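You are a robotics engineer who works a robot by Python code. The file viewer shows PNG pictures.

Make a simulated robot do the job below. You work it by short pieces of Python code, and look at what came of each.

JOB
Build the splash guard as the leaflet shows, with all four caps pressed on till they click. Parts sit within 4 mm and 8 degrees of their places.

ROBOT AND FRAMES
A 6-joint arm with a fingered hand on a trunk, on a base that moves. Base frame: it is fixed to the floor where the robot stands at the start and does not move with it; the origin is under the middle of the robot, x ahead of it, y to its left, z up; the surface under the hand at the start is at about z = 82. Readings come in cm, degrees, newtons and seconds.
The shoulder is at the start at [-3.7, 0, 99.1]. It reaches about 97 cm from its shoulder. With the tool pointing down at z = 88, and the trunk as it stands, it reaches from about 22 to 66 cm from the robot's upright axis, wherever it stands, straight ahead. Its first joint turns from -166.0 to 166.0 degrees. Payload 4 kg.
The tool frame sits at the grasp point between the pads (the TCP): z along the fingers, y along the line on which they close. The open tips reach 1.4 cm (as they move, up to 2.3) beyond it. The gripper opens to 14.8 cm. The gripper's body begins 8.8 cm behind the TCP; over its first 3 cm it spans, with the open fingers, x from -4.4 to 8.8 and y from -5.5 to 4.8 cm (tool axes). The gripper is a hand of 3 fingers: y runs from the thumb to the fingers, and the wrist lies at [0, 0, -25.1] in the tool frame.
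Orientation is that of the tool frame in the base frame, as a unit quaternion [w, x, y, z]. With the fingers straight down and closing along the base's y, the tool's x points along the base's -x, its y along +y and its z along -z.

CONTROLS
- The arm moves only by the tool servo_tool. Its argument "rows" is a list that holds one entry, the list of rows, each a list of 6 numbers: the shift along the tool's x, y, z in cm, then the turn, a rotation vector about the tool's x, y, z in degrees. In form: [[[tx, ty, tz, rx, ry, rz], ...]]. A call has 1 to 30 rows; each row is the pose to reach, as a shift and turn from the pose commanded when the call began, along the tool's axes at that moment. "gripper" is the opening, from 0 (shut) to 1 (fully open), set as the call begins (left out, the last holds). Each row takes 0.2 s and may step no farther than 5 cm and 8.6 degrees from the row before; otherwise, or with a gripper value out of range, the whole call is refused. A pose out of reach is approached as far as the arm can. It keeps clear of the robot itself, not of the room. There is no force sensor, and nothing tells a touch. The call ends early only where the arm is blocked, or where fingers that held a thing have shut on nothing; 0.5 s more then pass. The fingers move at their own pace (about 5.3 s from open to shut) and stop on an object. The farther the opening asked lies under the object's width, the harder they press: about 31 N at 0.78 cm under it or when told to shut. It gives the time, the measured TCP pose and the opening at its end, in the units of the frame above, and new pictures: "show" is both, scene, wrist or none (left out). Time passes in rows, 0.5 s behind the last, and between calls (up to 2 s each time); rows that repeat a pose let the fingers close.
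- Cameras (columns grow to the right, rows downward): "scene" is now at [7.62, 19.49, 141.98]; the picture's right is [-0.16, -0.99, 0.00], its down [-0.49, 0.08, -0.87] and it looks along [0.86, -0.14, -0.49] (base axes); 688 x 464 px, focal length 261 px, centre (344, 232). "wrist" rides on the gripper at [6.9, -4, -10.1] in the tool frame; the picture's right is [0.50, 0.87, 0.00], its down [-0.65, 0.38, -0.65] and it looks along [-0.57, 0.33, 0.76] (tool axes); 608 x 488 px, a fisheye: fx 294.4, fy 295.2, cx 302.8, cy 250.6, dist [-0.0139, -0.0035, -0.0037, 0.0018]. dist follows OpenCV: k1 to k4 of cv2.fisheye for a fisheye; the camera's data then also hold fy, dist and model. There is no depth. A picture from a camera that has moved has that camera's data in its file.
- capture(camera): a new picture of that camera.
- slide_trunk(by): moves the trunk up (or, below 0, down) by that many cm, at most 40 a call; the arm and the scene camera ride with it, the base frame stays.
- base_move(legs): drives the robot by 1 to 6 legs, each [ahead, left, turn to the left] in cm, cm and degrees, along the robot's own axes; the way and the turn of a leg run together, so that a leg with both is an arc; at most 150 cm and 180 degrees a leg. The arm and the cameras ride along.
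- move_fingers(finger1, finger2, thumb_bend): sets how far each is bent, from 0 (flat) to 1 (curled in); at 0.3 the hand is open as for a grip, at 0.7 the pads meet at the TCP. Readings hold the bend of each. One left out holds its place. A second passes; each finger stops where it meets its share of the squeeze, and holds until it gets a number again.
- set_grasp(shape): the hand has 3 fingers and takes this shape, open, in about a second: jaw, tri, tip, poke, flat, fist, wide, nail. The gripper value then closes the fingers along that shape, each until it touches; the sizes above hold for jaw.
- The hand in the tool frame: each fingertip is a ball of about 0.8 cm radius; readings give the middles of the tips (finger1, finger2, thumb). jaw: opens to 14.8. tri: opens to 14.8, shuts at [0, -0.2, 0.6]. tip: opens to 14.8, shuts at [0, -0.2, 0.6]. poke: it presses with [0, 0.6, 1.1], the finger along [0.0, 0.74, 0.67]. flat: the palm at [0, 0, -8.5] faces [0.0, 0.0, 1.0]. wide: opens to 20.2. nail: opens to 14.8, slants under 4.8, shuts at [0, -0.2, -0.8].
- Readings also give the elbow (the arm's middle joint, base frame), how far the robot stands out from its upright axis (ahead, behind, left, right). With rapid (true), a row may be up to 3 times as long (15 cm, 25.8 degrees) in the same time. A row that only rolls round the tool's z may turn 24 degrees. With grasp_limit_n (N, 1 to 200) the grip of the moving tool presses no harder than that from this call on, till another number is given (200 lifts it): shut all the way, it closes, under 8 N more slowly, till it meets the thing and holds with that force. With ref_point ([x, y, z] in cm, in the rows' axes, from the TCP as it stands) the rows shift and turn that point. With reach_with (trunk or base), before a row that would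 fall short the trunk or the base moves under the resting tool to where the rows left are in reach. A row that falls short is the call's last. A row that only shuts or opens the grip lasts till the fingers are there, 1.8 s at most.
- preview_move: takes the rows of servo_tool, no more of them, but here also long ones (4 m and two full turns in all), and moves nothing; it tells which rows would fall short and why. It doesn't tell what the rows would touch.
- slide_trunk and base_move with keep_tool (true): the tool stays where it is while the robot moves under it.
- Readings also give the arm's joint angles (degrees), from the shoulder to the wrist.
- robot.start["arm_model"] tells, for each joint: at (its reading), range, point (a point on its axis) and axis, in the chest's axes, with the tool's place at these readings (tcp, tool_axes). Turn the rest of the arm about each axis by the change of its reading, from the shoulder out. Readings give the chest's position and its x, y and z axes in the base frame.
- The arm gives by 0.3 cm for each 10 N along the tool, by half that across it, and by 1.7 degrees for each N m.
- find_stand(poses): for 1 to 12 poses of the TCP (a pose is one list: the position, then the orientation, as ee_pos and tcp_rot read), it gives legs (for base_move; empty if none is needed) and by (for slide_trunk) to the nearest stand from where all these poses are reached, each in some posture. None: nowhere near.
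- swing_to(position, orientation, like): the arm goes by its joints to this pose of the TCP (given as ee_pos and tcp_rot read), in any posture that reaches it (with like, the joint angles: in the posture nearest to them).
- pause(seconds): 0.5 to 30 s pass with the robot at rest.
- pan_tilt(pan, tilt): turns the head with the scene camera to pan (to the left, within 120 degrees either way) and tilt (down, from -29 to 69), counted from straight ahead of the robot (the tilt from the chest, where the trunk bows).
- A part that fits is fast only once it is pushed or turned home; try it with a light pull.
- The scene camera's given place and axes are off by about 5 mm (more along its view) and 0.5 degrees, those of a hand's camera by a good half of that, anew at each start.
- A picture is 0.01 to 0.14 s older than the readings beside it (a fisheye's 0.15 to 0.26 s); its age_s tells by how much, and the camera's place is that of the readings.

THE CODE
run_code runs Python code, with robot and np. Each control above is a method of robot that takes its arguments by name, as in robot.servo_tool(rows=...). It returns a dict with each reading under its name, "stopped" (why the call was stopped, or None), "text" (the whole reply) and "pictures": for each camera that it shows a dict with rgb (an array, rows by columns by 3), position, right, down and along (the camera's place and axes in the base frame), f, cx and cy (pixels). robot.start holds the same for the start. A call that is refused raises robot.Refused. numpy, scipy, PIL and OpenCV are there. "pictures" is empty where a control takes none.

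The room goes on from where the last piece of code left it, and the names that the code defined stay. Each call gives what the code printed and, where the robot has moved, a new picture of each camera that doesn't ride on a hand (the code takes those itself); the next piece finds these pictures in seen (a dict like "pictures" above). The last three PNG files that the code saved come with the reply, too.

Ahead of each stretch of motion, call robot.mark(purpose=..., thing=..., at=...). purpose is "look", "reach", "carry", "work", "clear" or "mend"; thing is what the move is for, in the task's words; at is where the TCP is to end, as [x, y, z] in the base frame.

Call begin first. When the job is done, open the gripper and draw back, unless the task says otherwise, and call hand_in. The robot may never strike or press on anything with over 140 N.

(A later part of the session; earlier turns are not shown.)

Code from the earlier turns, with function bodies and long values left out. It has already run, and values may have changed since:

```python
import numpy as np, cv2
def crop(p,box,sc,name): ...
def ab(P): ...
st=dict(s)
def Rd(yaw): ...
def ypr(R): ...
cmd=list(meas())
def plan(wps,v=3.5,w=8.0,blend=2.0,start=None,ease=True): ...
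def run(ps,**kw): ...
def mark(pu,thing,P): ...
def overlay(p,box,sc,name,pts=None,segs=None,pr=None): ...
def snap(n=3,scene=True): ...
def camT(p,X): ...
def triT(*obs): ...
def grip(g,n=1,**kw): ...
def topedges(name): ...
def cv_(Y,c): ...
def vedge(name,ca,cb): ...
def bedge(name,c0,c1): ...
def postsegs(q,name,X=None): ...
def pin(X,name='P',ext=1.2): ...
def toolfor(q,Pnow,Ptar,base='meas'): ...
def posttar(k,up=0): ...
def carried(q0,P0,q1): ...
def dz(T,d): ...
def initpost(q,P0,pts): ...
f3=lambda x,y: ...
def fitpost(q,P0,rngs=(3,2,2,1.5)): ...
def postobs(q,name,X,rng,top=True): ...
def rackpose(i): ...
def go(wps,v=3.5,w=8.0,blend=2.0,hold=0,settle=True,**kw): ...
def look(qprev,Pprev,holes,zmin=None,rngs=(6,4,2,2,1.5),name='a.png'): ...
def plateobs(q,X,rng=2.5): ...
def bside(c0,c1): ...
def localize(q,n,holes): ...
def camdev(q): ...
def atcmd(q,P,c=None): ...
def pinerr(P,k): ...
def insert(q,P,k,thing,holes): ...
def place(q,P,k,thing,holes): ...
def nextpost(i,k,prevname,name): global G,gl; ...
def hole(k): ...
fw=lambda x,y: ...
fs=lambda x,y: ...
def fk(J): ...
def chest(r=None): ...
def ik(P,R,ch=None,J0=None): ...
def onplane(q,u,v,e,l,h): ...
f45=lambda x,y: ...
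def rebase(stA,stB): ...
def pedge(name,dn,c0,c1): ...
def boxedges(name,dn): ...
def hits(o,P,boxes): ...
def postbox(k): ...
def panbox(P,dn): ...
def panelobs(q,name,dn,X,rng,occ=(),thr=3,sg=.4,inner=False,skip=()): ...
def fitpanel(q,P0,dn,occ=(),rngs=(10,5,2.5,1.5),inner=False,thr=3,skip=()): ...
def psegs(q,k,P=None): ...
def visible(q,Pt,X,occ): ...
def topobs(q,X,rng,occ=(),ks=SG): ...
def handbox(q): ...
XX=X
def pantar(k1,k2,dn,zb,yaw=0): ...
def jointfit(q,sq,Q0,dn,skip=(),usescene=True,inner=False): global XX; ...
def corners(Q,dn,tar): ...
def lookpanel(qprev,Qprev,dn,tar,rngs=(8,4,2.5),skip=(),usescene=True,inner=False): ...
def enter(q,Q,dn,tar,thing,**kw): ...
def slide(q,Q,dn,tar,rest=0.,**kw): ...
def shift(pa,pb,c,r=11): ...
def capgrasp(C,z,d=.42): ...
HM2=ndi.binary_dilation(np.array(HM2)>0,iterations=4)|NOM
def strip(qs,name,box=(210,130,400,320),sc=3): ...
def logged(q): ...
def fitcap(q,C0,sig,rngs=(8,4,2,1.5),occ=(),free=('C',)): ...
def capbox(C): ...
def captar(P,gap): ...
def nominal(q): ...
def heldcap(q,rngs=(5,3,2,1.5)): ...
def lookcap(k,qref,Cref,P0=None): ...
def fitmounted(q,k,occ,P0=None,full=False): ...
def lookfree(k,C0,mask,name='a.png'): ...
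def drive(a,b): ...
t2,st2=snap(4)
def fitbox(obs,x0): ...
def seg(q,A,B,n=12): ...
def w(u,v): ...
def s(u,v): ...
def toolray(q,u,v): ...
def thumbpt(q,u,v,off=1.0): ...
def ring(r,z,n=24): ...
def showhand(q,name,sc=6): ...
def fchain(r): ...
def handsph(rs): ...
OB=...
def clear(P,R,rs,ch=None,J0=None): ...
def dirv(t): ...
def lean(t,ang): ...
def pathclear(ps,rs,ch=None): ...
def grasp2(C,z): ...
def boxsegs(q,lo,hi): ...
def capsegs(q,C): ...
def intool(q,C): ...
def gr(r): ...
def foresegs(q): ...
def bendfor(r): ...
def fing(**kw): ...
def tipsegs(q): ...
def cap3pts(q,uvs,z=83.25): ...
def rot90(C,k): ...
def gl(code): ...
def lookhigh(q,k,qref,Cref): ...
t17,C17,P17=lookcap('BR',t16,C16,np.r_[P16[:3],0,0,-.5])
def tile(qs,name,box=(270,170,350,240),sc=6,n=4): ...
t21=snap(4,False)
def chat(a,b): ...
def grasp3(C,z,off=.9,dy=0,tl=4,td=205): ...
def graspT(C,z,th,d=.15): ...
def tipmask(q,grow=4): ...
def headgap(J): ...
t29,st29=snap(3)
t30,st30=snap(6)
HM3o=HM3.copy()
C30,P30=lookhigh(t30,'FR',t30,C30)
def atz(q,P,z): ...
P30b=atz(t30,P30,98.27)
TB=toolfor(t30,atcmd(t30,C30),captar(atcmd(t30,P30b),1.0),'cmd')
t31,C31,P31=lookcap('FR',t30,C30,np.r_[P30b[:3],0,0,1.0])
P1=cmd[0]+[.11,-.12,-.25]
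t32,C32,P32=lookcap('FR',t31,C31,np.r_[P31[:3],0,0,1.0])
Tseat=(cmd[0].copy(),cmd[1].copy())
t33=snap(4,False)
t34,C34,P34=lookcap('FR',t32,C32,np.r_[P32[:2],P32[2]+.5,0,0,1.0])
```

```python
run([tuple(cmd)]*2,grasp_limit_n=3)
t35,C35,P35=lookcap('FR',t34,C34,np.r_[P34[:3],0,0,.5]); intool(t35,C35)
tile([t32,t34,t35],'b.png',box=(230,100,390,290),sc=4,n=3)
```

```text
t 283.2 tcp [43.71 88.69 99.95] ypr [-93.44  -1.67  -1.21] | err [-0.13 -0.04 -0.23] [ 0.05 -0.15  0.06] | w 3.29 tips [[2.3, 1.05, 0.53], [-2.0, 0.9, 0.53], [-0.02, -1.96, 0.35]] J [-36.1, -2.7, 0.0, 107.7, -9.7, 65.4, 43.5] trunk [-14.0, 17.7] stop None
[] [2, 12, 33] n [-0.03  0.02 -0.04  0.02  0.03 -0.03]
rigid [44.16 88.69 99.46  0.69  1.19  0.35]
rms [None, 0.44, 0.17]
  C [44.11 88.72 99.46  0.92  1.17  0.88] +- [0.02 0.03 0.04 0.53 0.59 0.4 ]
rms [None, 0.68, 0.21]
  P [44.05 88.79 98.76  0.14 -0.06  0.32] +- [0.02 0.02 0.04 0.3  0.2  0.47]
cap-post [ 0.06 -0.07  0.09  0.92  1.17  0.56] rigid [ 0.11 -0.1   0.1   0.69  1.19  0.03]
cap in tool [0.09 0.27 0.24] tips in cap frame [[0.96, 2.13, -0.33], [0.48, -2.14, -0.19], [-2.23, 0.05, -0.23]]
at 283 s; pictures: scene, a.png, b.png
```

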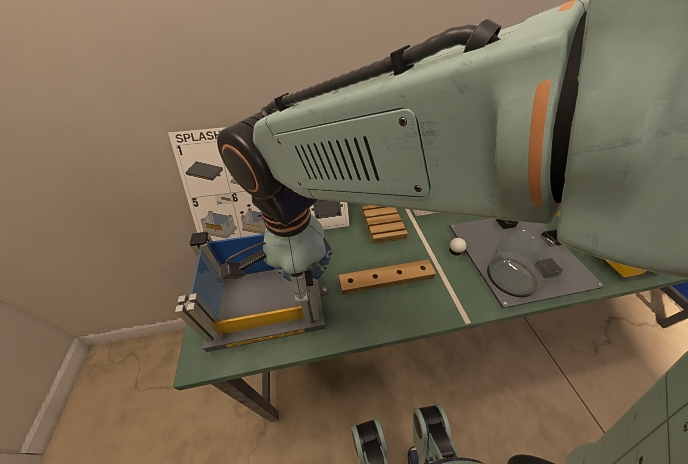

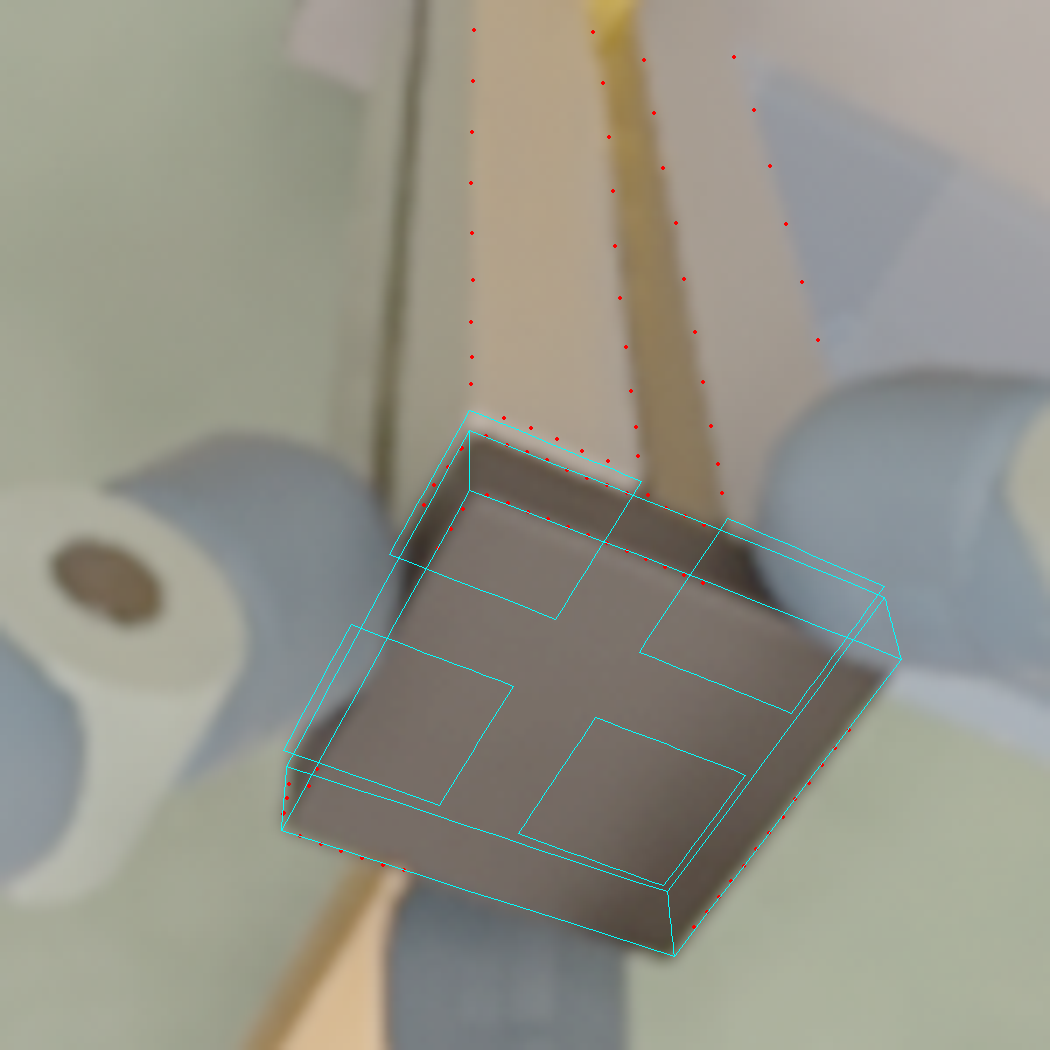

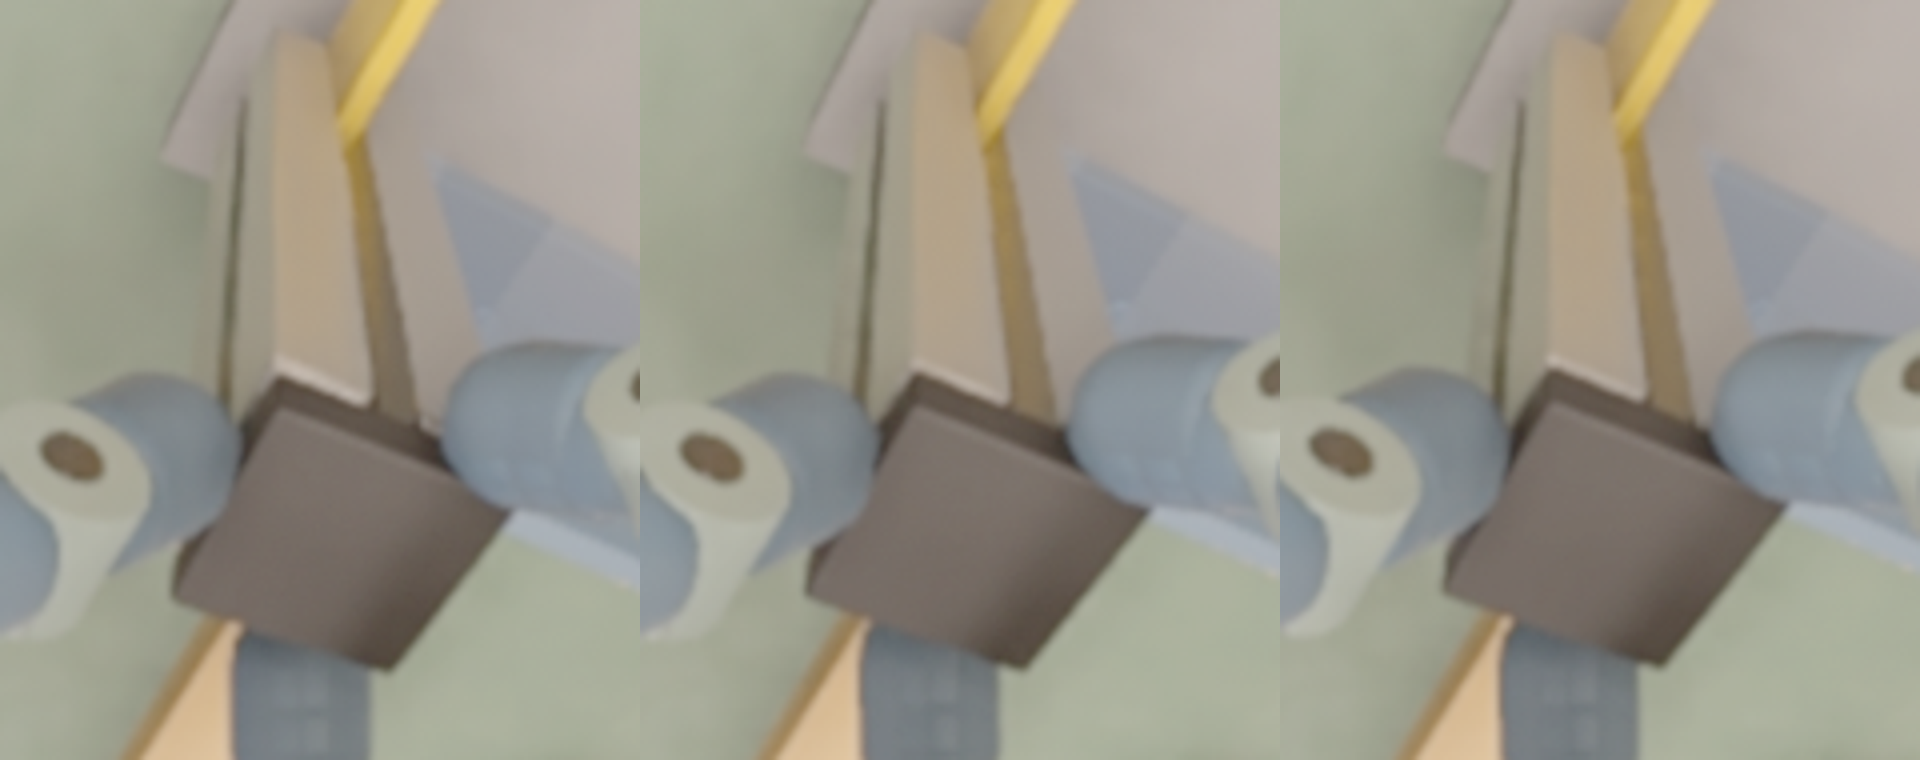

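```python
go([(Tseat[0]+[0,0,-1.45],None)],.45,hold=1,settle=False,grasp_limit_n=16)
t36=snap(4,False)
mark('clear','third cap',np.r_[cmd[0][:2],104])
go([(Tseat[0]+[0,0,-.2],None)],.7,settle=False,grasp_limit_n=10)
grip(.37)
t37,st37=snap(6)
tile([t32,t34,t36,t37],'b.png',box=(270,130,350,240))
C4=cap3pts(st29,[(330+u/5,130+v/5) for u,v in((897,413),(932,394),(970,422))]); print(C4)
overlay(logged(st29),(500,195,540,230),20,'a.png',segs=capsegs(st29,C4))
```

```text
t 285.0 tcp [43.71 88.78 98.84] ypr [-93.54  -2.15  -1.13] | err [-0.13  0.04  0.71] [-0.05 -0.63  0.14] | w 3.32 tips [[2.03, 1.02, 0.49], [-1.91, 0.79, 0.33], [0.04, -1.57, 0.29]] J [-35.9, -2.3, 0.0, 109.1, -9.9, 63.1, 43.7] trunk [-14.0, 17.7] stop None
t 286.0 tcp [43.78 88.75 99.08] ypr [-93.44  -1.83  -1.18] | err [-0.06  0.01 -0.3 ] [ 0.05 -0.31  0.09] | w 3.06 tips [[2.17, 0.99, 0.46], [-1.93, 0.85, 0.47], [0.06, -1.74, 0.42]] J [-35.9, -2.3, 0.0, 108.4, -9.8, 64.1, 43.6] trunk [-14.0, 17.7] stop None
t 287.2 tcp [43.9  88.79 99.07] ypr [-93.44  -1.77  -1.27] | err [ 0.06  0.05 -0.31] [ 0.05 -0.25 -0.  ] | w 5.45 tips [[3.09, 1.8, 0.55], [-3.17, 1.67, 0.61], [0.07, -3.57, 0.56]] J [-35.9, -2.2, 0.0, 108.5, -9.8, 64.1, 43.6] trunk [-14.0, 17.7] stop None
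[ 74.49 -31.18  83.25   0.     0.    21.81]
at 287 s; pictures: scene, b.png, a.png
```

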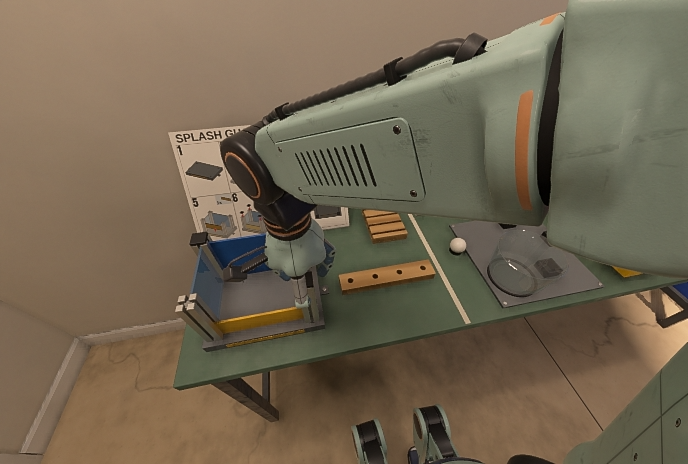

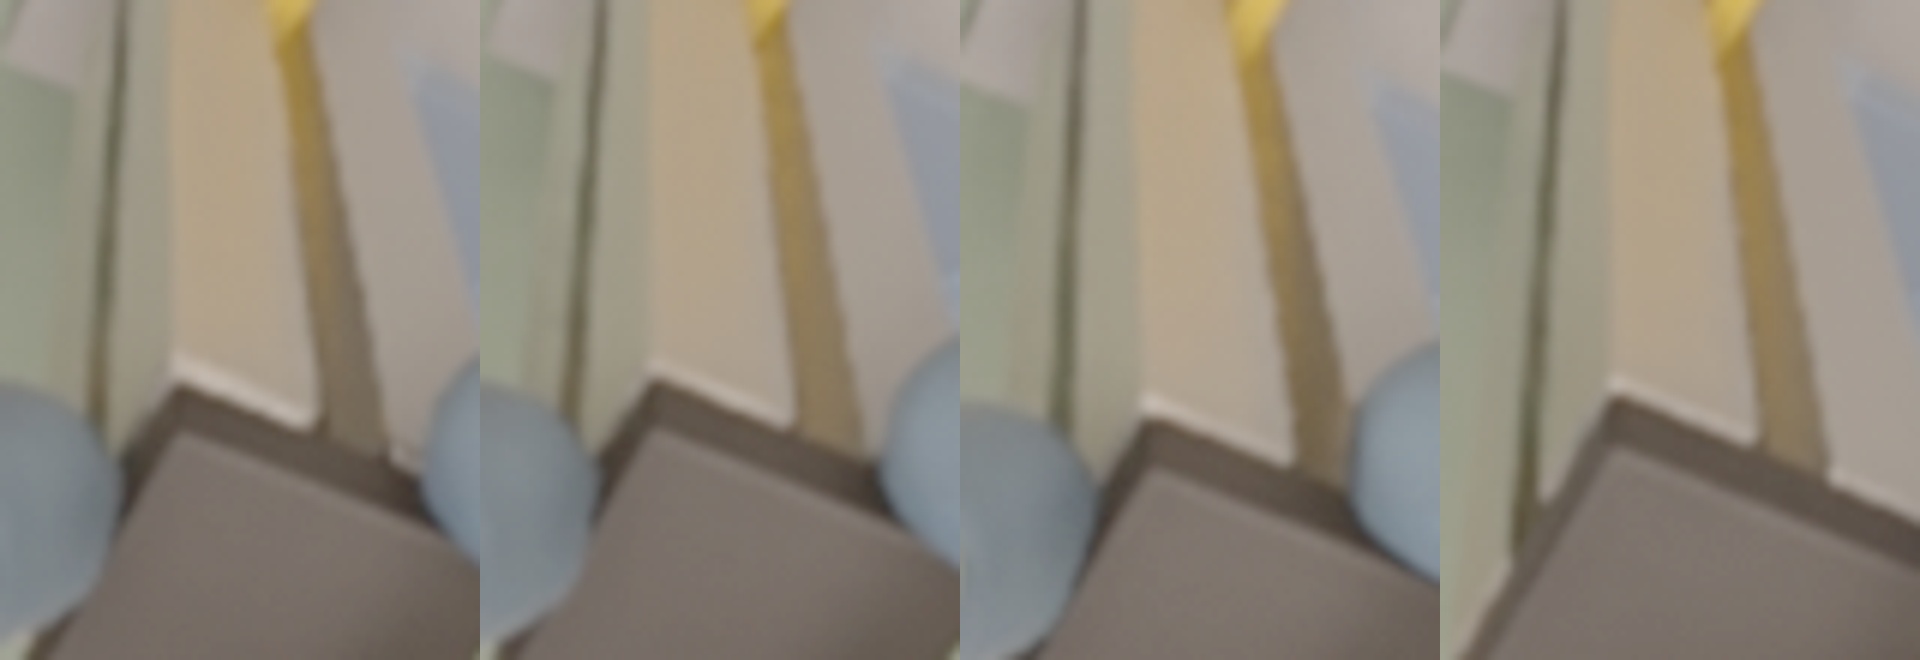

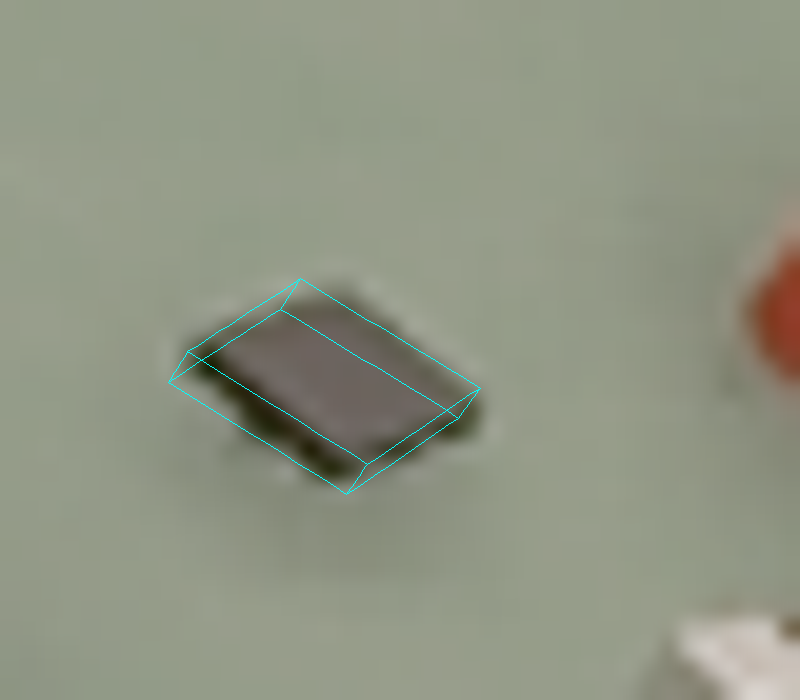

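```python
go([(cmd[0]+[0,0,2.2],None),(np.r_[cmd[0][:2]+[.5,-2],107],Rd(-88))],2.5,8,1,settle=False)
t38,st38=snap(4)
C4=np.array([74.5,-31.3,83.25,0,0,18.])
mark('reach','fourth cap',[74.5,-31.3,83.5])
drive(21.5,-1)
t39,st39=snap(5)
for nm,a_,b_ in [('tray far-left',(555,655),(941,428)),('near-left',(440,618),(1030,520))]: print(nm,triT((t2,a_[0]/2,a_[1]/2),(st2,250+b_[0]/3.5,80+b_[1]/3.5)))
crop(t38,(150,0,608,300),2.5,'b.png')
overlay(st39,(330,130,640,330),4,'a.png',segs=boxsegs(st39,*OB['tall'])+boxsegs(st39,*OB['mid'])+boxsegs(st39,*OB['short'])+capsegs(st39,C4))
```

```text
t 288.7 tcp [ 44.23  86.62 106.79] ypr [-88.05   0.1    0.06] | err [-0.1  -0.12 -0.21] [-0.05  0.1   0.06] | w 5.43 tips [[3.09, 1.8, 0.55], [-2.94, 1.67, 0.66], [0.07, -3.57, 0.56]] J [-32.7, -5.7, 0.0, 99.0, -6.2, 77.1, 32.1] trunk [-14.0, 17.7] stop None
None [21.67 -2.64  0.  ] -22.3
cmd [ 54.31  15.96 107.  ] [-88.98   0.    -0.  ] meas [ 54.46  15.98 106.77] [-89.04   0.16  -0.03]
tray far-left (array([ 74.8 , -39.02,  83.07]), [0.31, 0.31])
near-left (array([ 62.42, -37.79,  84.1 ]), [0.2, 0.2])
at 295 s; pictures: scene, b.png, a.png
```

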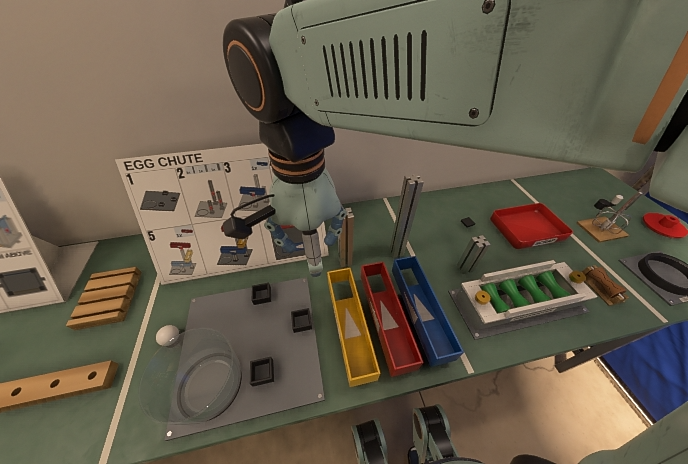

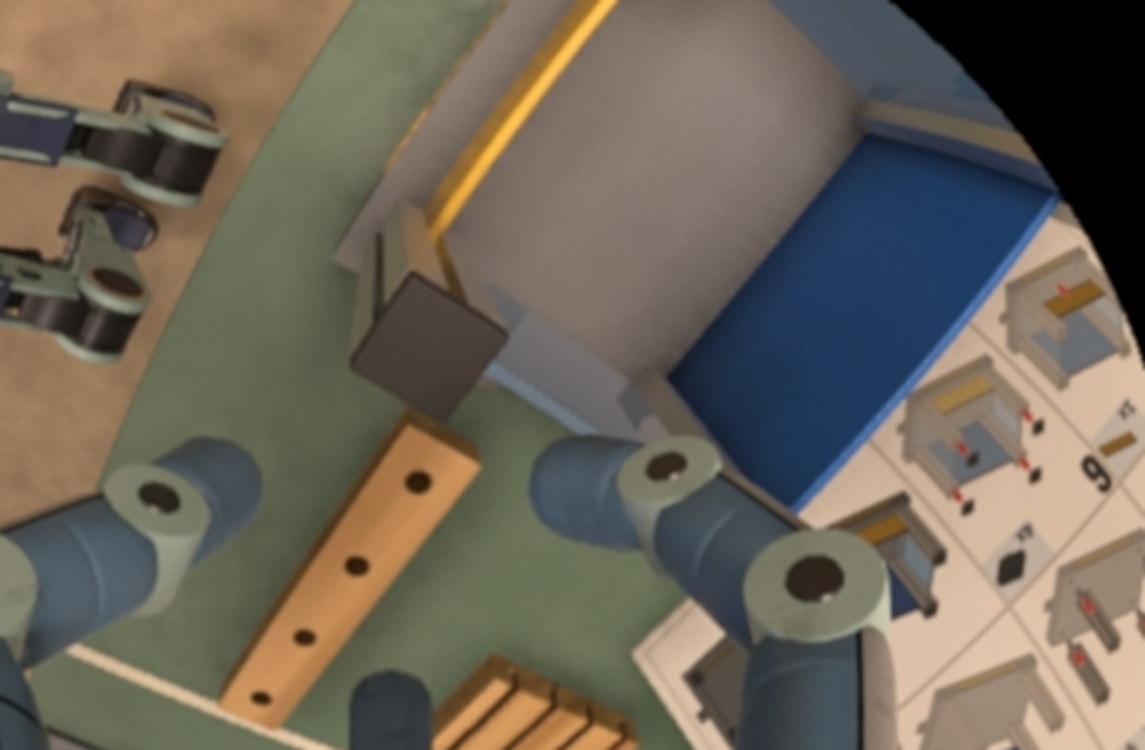

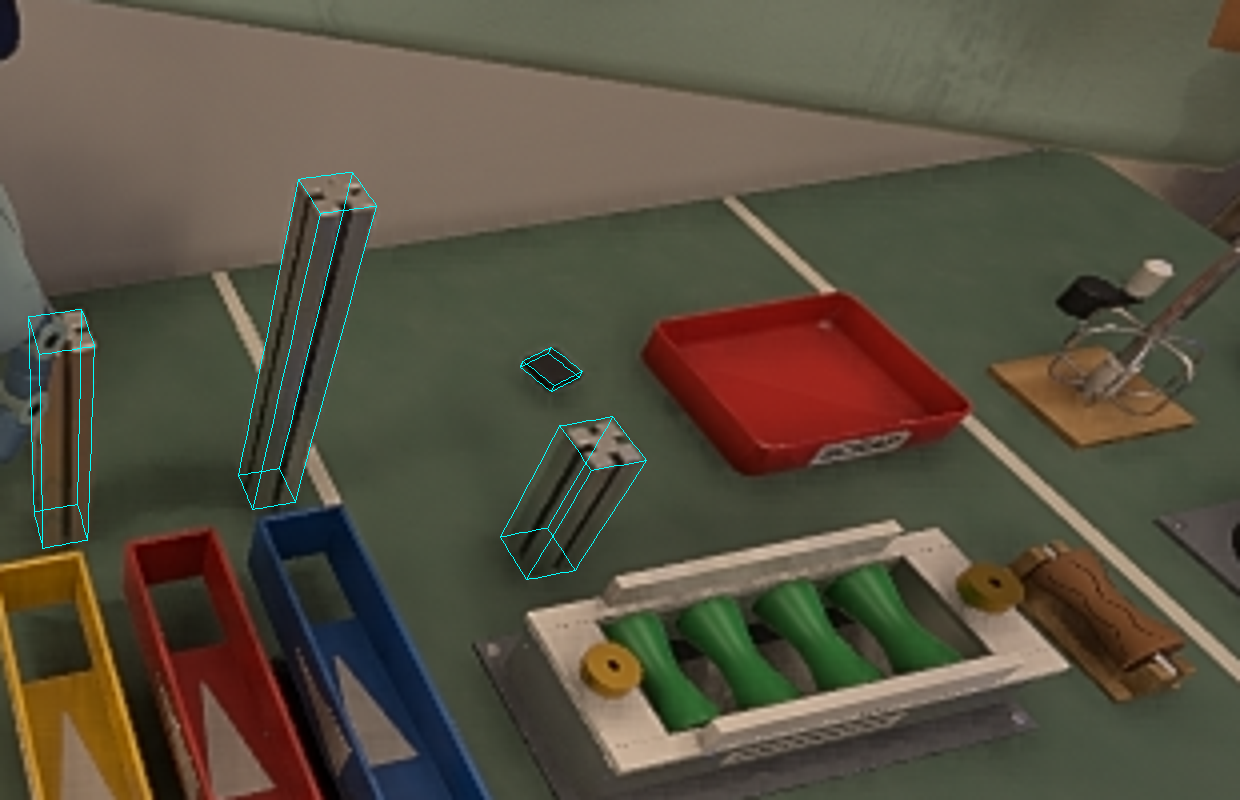

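```python
OB['tray']=([60,-58,82],[77,-38.3,85.8])
H=graspT(C4,86.6,C4[5]+180)
wps=[((55.5,-9,107),Rd(-84)),((69,-29,103),Rd(-75)),((74,-31.2,94),H[1]),H]
ps=plan(wps,4,8,4); pathclear(ps,3.5)
hs=handsph(3.5); mn=min(min(v[0] for v in clear(P,R,hs).values()) for P,R in ps); print(mn)
if mn>2.5:
    go(wps,4,8,4,hold=1)
    t40,st40=snap(6); t40['mask']=HM2
    overlay(t40,(0,0,608,488),2,'a.png',segs=capsegs(t40,C4))
    C4b=fitcap(t40,C4,[.3,.3,.06,.3,.3,4],(6,3,2,1.5))['C']; Ca=atcmd(t40,C4b); print(Ca); intool(t40,C4b)
    overlay(logged(t40),(240,130,370,260),7,'b.png',pts=t40['_cp'],segs=capsegs(t40,C4b)+tipsegs(t40))
```

```text
18 rows {'tall': (4.84, 'f1k', 8), 'mid': (11.72, 'f1', 3), 'short': (6.05, 'cam', 17), 'trough': (15.63, 'f1', 7), 'wall': (10.95, 'f2k', 17), 'leaf': (22.77, 'f2', 0), 'tray': (3.55, 'f2k', 17)} J [28.0, 38.0, 0.0, 65.0, 6.0, 68.0, -48.0] ikerr 0.0
3.55
t 299.5 tcp [ 74.67 -31.38  86.36] ypr [-72.31  -0.1    0.21] | err [ 0.03 -0.13 -0.24] [-0.31 -0.1   0.21] | w 5.43 tips [[3.09, 1.8, 0.55], [-2.94, 1.67, 0.66], [0.07, -3.57, 0.56]] J [27.9, 37.9, 0.0, 64.7, 6.0, 67.3, -48.0] trunk [-14.0, 17.7] stop None
rms [None, 0.42, 1.05]
  C [ 74.55 -31.44  83.15   0.03   0.13   9.57] +- [0.02 0.01 0.04 0.27 0.29 0.29]
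[ 74.38 -31.3   83.45  -0.19   0.28   9.82]
cap in tool [ 0.03 -0.27  3.15] tips in cap frame [[1.6, 3.31, 2.62], [2.33, -2.68, 2.49], [-3.28, -0.44, 2.57]]
at 300 s; pictures: scene, a.png, b.png
```

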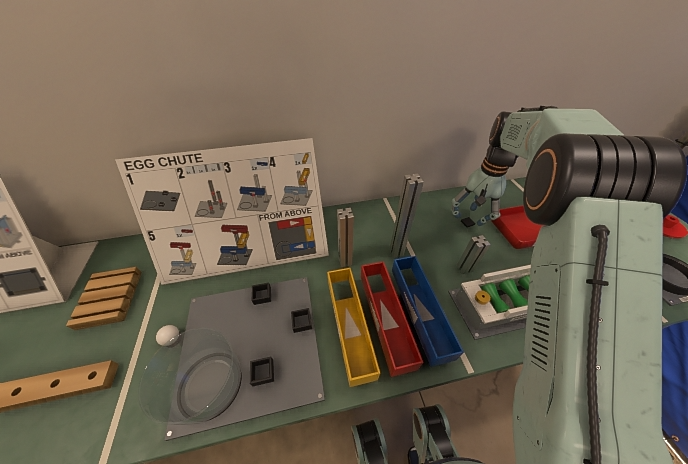

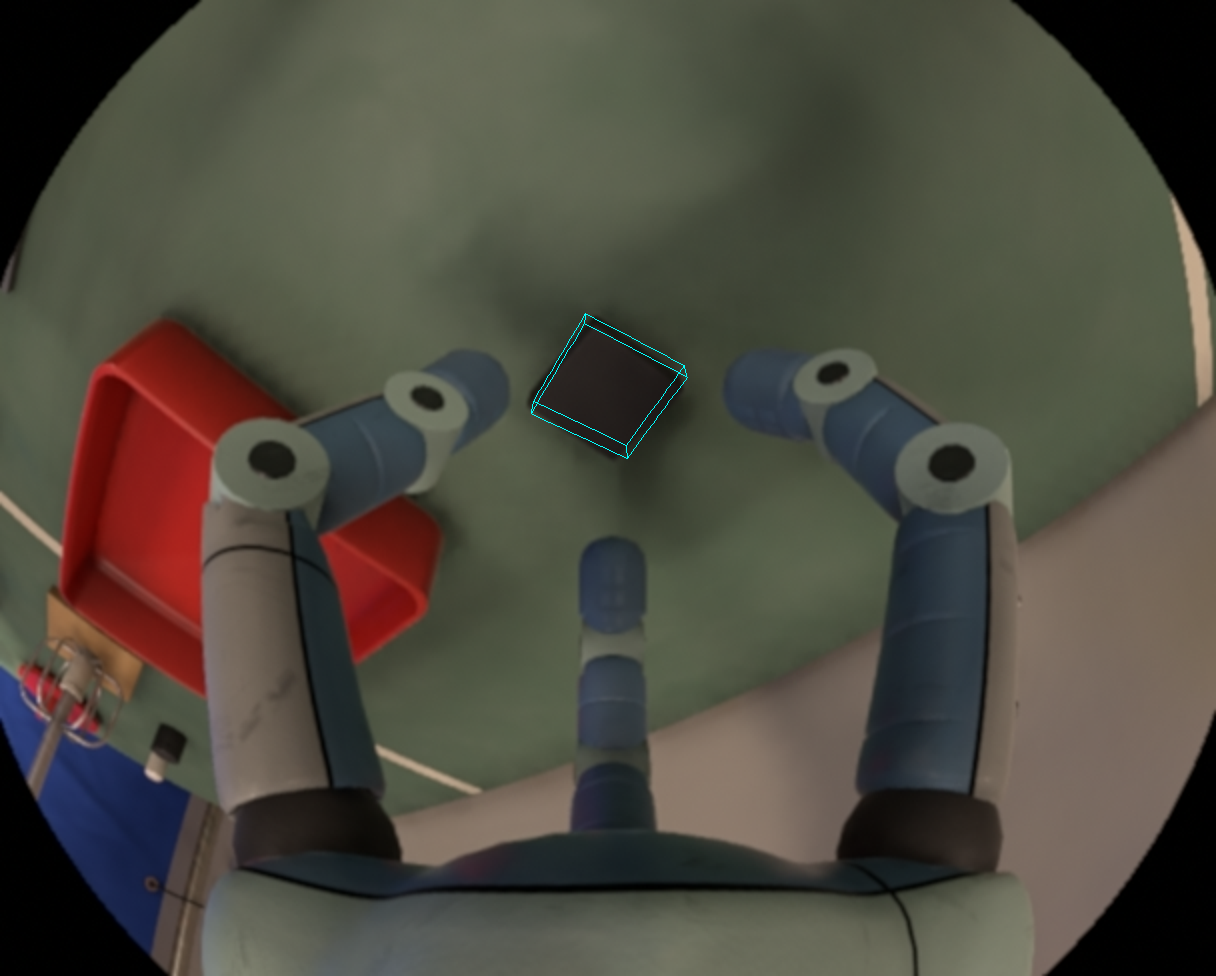

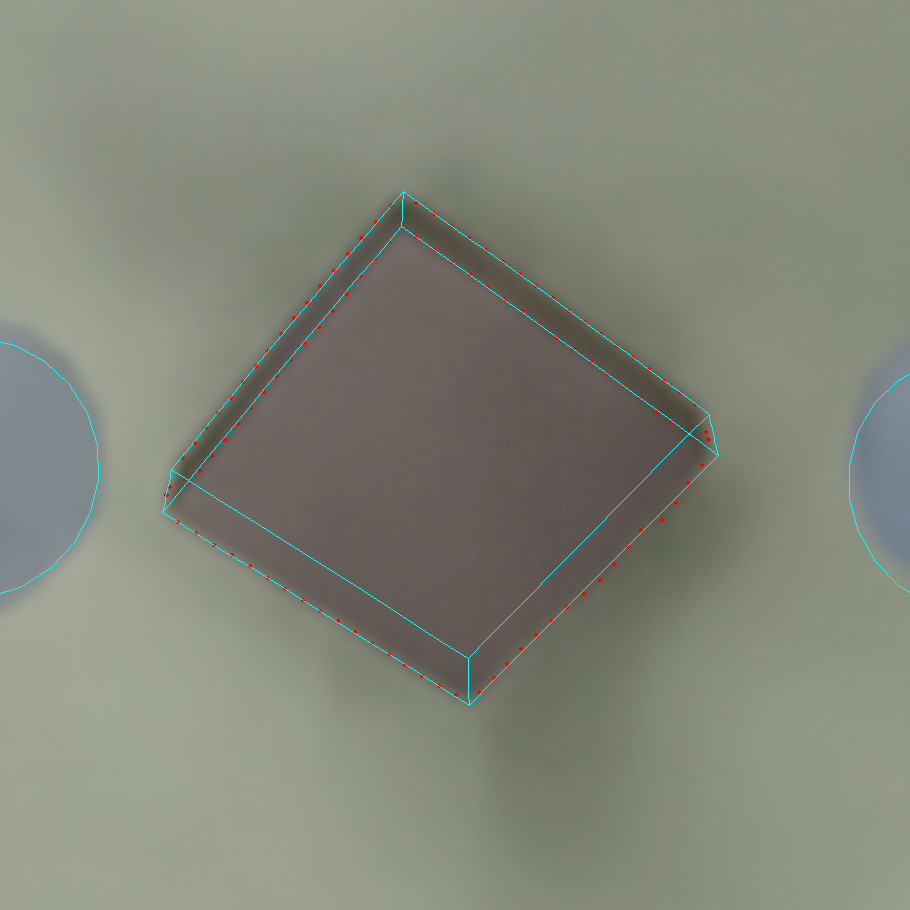

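```python
G=graspT(Ca,Ca[2]+.38,Ca[5]+180,.22); print(clear(*G,3.5))
go([(G[0]+[0,0,1.4],G[1]),G],.8,4,.3,hold=1)
t41=snap(6,False); t41['mask']=HM2
C4g=fitcap(t41,C4b,[.3,.3,.1,.3,.3,3],(4,2,1.5))['C']; intool(t41,C4g)
overlay(logged(t41),(200,140,410,330),5,'a.png',pts=t41['_cp'],segs=capsegs(t41,C4g)+tipsegs(t41))
```

```text
{'tall': (14.31, 'cam'), 'mid': (28.78, 'cam'), 'short': (5.6, 'cam'), 'trough': (16.98, 'cam'), 'wall': (11.21, 'wrist'), 'leaf': (34.8, 'cam'), 'tray': (2.37, 'f2k')}
t 301.2 tcp [ 74.54 -31.31  83.56] ypr [-80.28  -0.06   0.1 ] | err [-0.06 -0.04 -0.27] [-0.1  -0.06  0.1 ] | w 5.43 tips [[3.09, 1.8, 0.55], [-2.94, 1.67, 0.66], [0.07, -3.57, 0.56]] J [27.7, 39.3, 0.0, 66.7, 6.1, 63.9, -40.1] trunk [-14.0, 17.7] stop None
rms [None, 0.56, 0.2]
  C [ 74.52 -31.43  83.14  -0.05   0.26   9.46] +- [0.01 0.02 0.03 0.25 0.27 0.25]
cap in tool [-0.04 -0.19  0.35] tips in cap frame [[1.98, 3.14, -0.18], [1.87, -2.89, -0.31], [-3.38, 0.1, -0.24]]
at 301 s; pictures: scene, a.png
```

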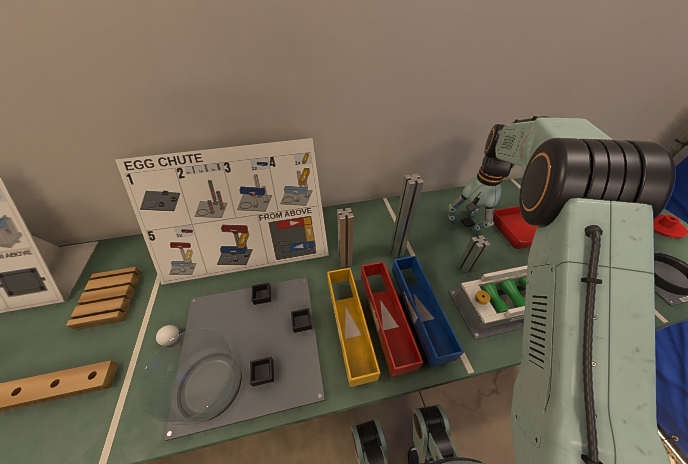

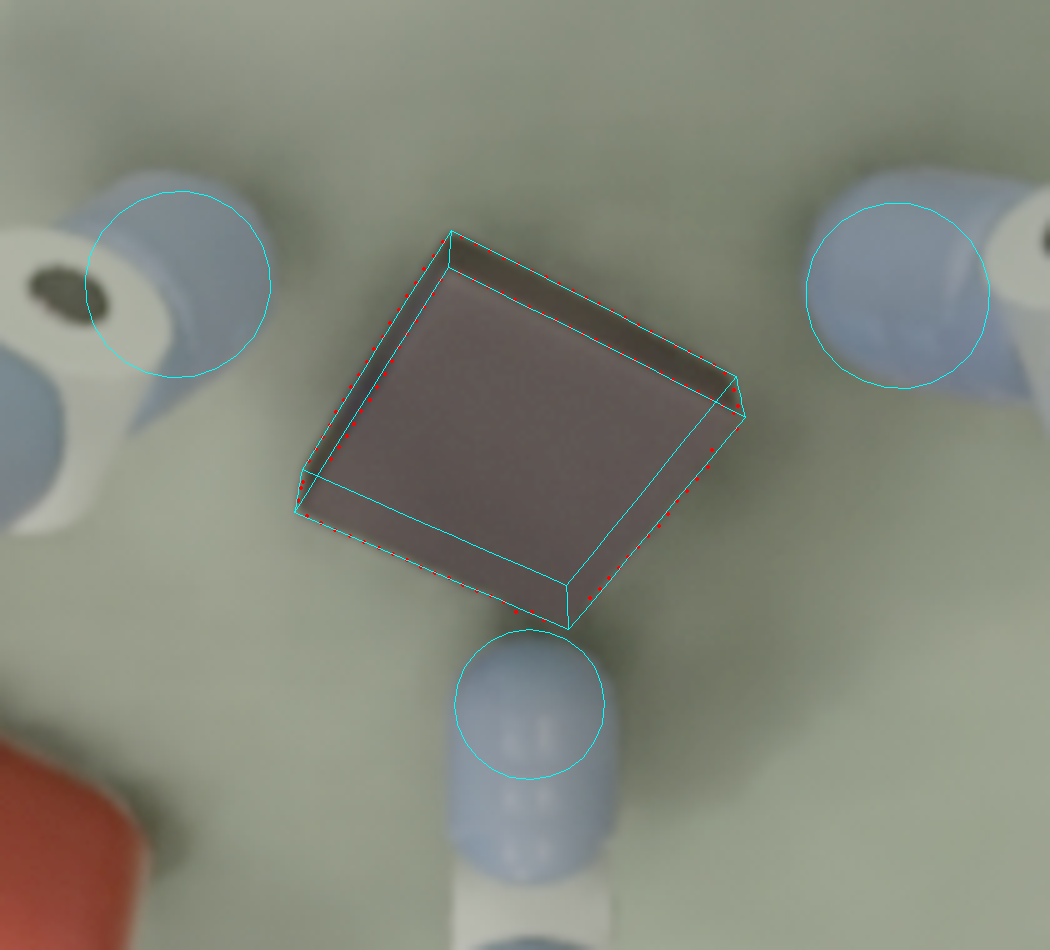

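```python
grip(0,grasp_limit_n=9)
mark('carry','fourth cap',np.r_[XX['TFL'][:2],99.2])
go([(cmd[0]+[0,0,3],None)],.8,hold=1,settle=False)
t42,st42=snap(8); HM3=HM3o; HM3=tipmask(t42,3); t42['mask']=HM3
C42=fitcap(t42,carried(t41,C4g,t42),[.3,.3,.07,1.5,1.5,4],(5,3,2,1.5))['C']; intool(t42,C42); print(carried(t41,C4g,t42))
overlay(logged(t42),(235,155,385,305),6,'a.png',pts=t42['_cp'],segs=capsegs(t42,C42)+tipsegs(t42))
TB=toolfor(t42,atcmd(t42,C42),captar(XX['TFL'],1.0),'cmd'); print(TB[0],ypr(TB[1]))
rb=ab([*st['robot x, y, heading'][:2],0]); sa,sb=11.5,88.5
Ee=TB[0]-[sa-rb[0],sb-rb[1],0]; Ee[2]=107
wps=[((74,-31.2,94),cmd[1]),((69,-29,103),Rd(-82)),((55.5,-9,107),Rd(-86)),(Ee,TB[1])]
pathclear(plan(wps,4,8,4),2.5)
```

```text
t 302.7 tcp [ 74.54 -31.31  83.57] ypr [-80.28  -0.06   0.1 ] | err [-0.06 -0.04 -0.26] [-0.1  -0.06  0.1 ] | w 3.27 tips [[2.03, 1.14, 0.45], [-2.18, 1.19, 0.48], [-0.06, -2.25, 0.43]] J [27.7, 39.3, 0.0, 66.7, 6.1, 63.9, -40.1] trunk [-14.0, 17.7] stop None
t 304.1 tcp [ 74.6  -31.38  86.47] ypr [-80.28  -0.06   0.1 ] | err [ 0.01 -0.11 -0.36] [-0.1  -0.06  0.1 ] | w 3.26 tips [[2.03, 1.14, 0.45], [-2.18, 1.19, 0.48], [-0.06, -2.25, 0.43]] J [27.9, 37.6, 0.0, 64.6, 6.0, 67.6, -40.0] trunk [-14.0, 17.7] stop None
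rms [None, 0.37, 0.18]
  C [ 74.81 -31.54  86.11  -0.05   0.37   9.29] +- [0.02 0.02 0.04 0.53 0.71 0.42]
cap in tool [-0.11 -0.08  0.34] tips in cap frame [[1.2, 2.15, -0.1], [1.29, -2.06, -0.14], [-2.17, 0.03, -0.12]]
[ 74.69 -31.49  86.1   -0.05   0.23   9.61]
[ 44.12 108.97 100.26] [-89.11  -0.54   0.15]
19 rows {'tall': (4.81, 'f1k', 8), 'mid': (12.09, 'f1', 14), 'short': (7.78, 'cam', 0), 'trough': (15.74, 'f1', 9), 'wall': (11.37, 'wrist', 0), 'leaf': (23.07, 'f1', 15), 'tray': (4.85, 'f2', 0)} J [-36.0, -5.0, 0.0, 98.0, -7.0, 77.0, 35.0] ikerr 0.0
at 304 s; pictures: scene, a.png
```

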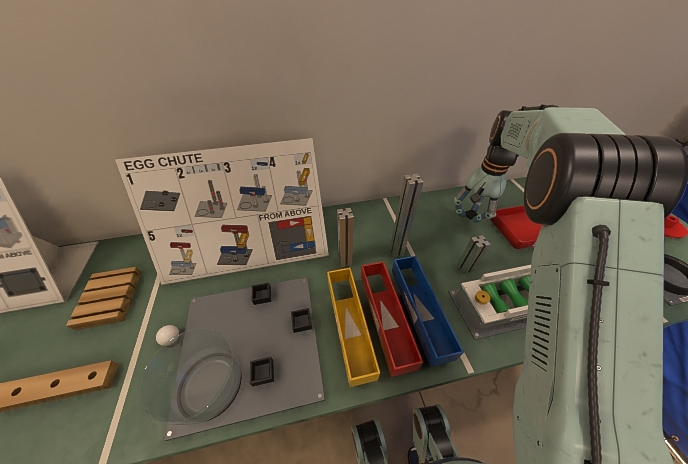

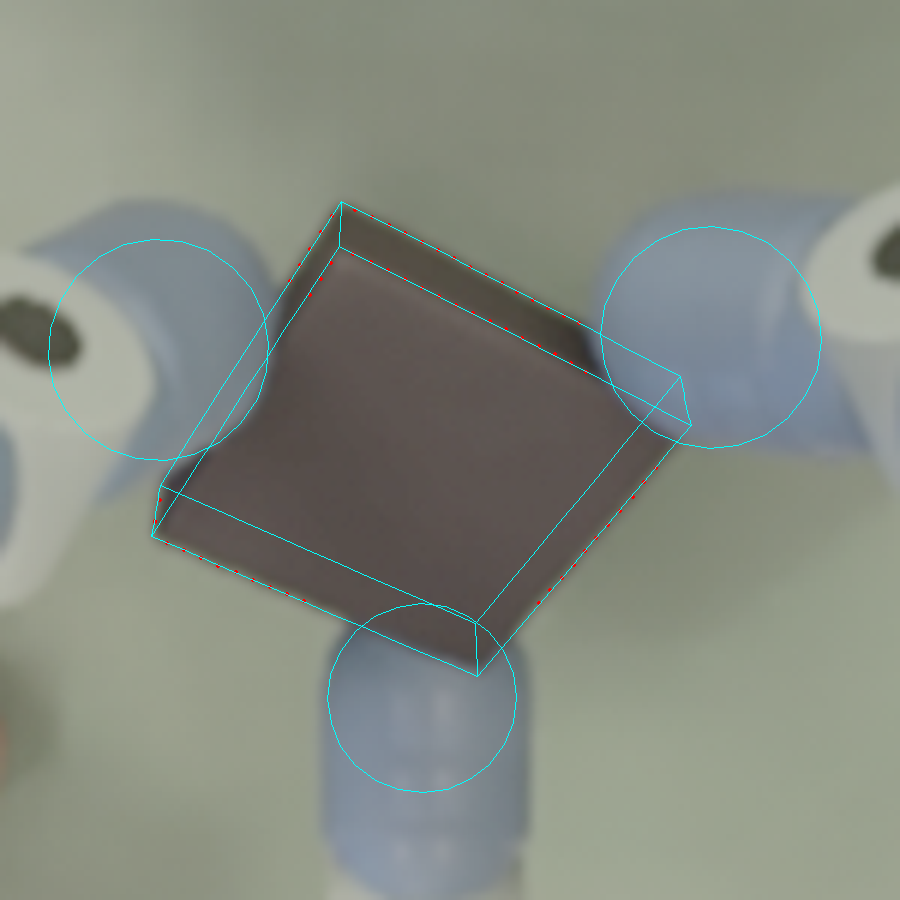

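```python
go(wps,4,8,4,settle=False)
t43,st43=snap(4)
if st['grip_width']>2.6 and not st['stopped']: drive(sa,sb)
t44,st44=snap(6)
overlay(st43,(330,130,640,330),4,'b.png',segs=boxsegs(st43,*OB['tall'])+boxsegs(st43,*OB['mid'])+boxsegs(st43,*OB['short']))
HM3=HM3o; HM3=tipmask(t44,3)
C44,P44=lookhigh(t44,'FL',t42,C42)
```

```text
t 308.3 tcp [ 54.38  17.81 106.69] ypr [-89.13  -0.1   -0.06] | err [ 0.1  -0.01 -0.31] [-0.02  0.45 -0.22] | w 3.24 tips [[2.01, 1.24, 0.63], [-1.98, 1.3, 0.48], [0.07, -2.05, 0.5]] J [-35.6, -4.2, 0.0, 97.8, -7.0, 77.0, 35.4] trunk [-14.0, 17.7] stop None
None [11.54 88.39  0.  ] -21.4
cmd [ 44.   109.13 107.  ] [-88.23  -0.54   0.16] meas [ 43.97 109.22 106.64] [-88.3   -0.19   0.29]
[] [32, 2, 13] n [-0.01 -0.01  0.09 -0.02 -0.01  0.02]
rigid [ 44.13 109.06 106.29   0.04   0.4    1.27]
rms [None, 0.37, 0.29]
  C [ 44.15 109.06 106.28   0.74   0.48   1.88] +- [0.02 0.02 0.04 0.51 0.62 0.4 ]
rms [None, 0.85, 2.08]
  P [ 44.1  108.78  98.13   0.58   0.12   0.09] +- [0.02 0.03 0.09 0.35 0.3  0.32]
cap in tool [-0.11 -0.06  0.35] tips in cap frame [[1.17, 2.04, -0.17], [1.36, -1.87, -0.1], [-2.16, 0.11, -0.21]]
camdev [ 0.21  0.05 -0.37  0.04  0.4   0.06]
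at 317 s; pictures: scene, b.png, a.png
```

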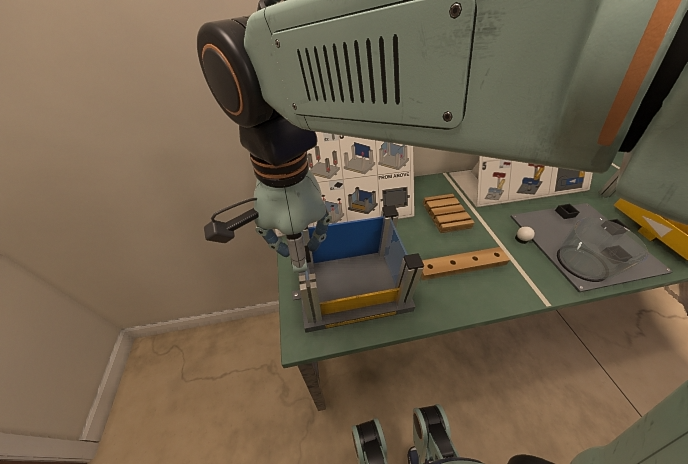

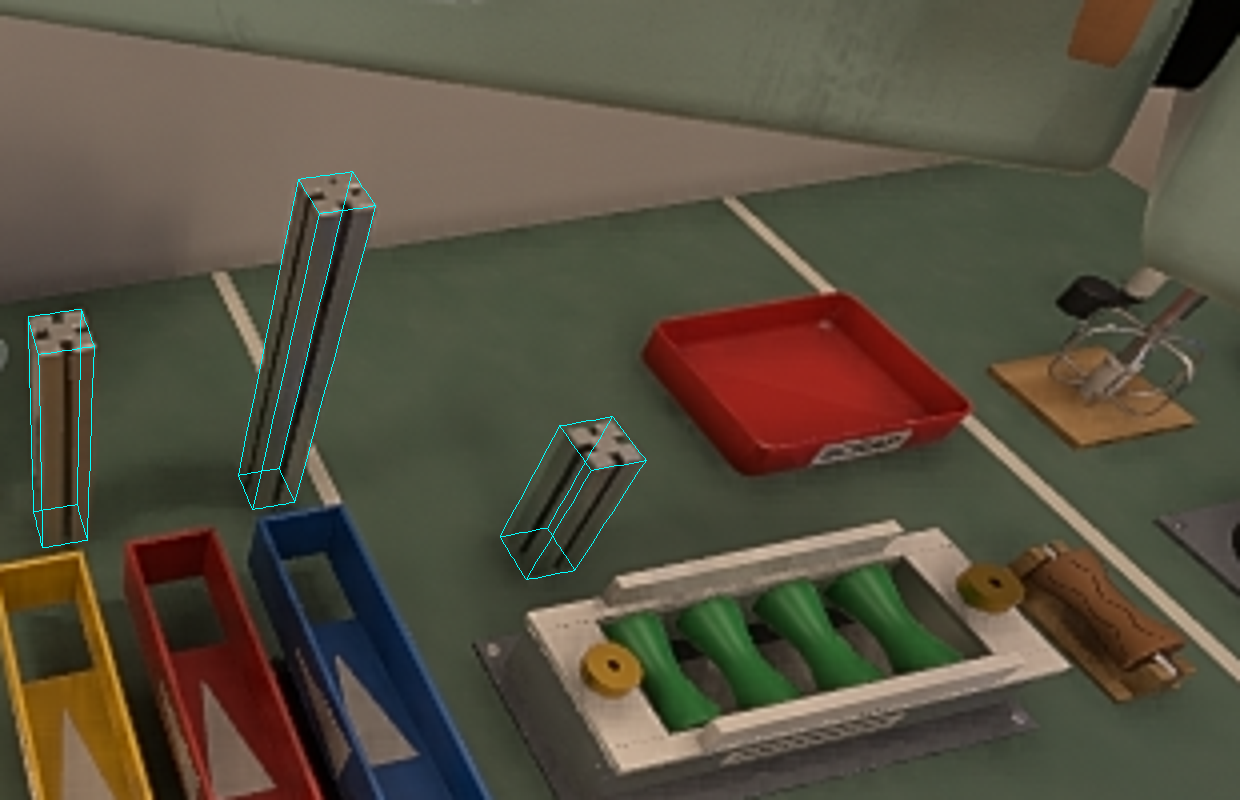

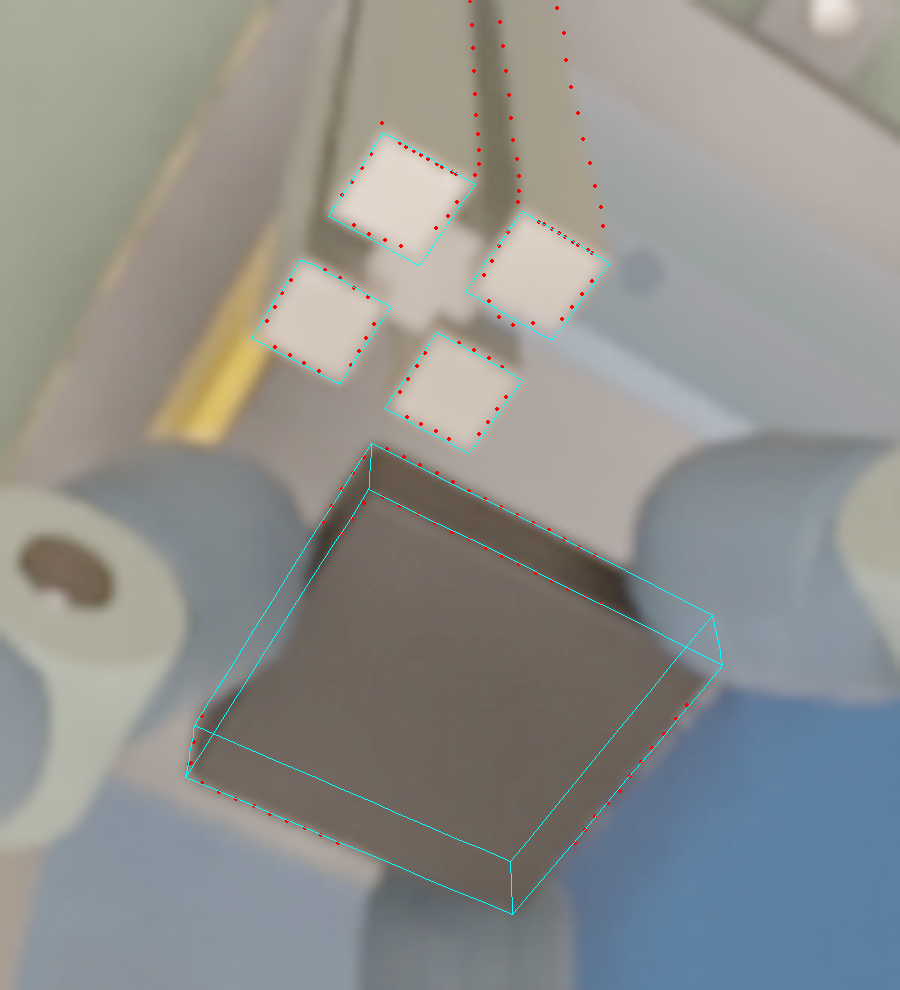

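```python
C44[3:6]=[0.35,.3,1.6]; P44b=atz(t44,P44,98.28); P44b[5]=.2
TB=toolfor(t44,atcmd(t44,C44),captar(atcmd(t44,P44b),1.0),'cmd'); print(P44b,TB[0],ypr(TB[1]))
go([TB],2.0,hold=1)
t45,C45,P45=lookcap('FL',t44,C44,np.r_[P44b[:3],0,0,.2]); print(camdev(t45)); intool(t45,C45)
```

```text
[ 44.06 108.84  98.28   0.58   0.12   0.2 ] [ 43.97 108.9  100.6 ] [-89.63  -0.44  -0.16]
t 318.4 tcp [ 43.93 109.15 100.41] ypr [-89.96  -0.22   0.13] | err [-0.04  0.25 -0.19] [-0.33  0.22  0.29] | w 3.23 tips [[1.93, 1.11, 0.51], [-1.98, 1.3, 0.48], [0.0, -2.22, 0.53]] J [-34.1, -2.5, 0.0, 106.3, -7.0, 66.7, 36.6] trunk [-14.0, 17.7] stop None
[] [29, 2, 8] n [ 0.01  0.04  0.04  0.03 -0.03  0.05]
rigid [ 44.   108.96  99.96   0.23   0.33  -0.03]
rms [None, 0.49, 0.85]
  C [ 43.93 109.03 100.05   1.33  -0.92   1.49] +- [0.02 0.03 0.04 0.54 0.92 0.49]
rms [None, 0.79, 0.33]
  P [ 44.01 108.83  98.28  -0.01  -0.28  -0.01] +- [0.02 0.02 0.04 0.31 0.25 0.47]
cap-post [-0.08  0.19  1.17  1.33 -0.92  1.5 ] rigid [-0.01  0.13  1.08  0.23  0.33 -0.02]
[ 0.09  0.17 -0.29  0.23  0.33 -0.17]
cap in tool [-0.05 -0.13  0.25] tips in cap frame [[1.28, 1.94, -0.32], [1.38, -1.97, -0.2], [-2.1, 0.09, -0.25]]
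at 318 s; pictures: scene, a.png
```

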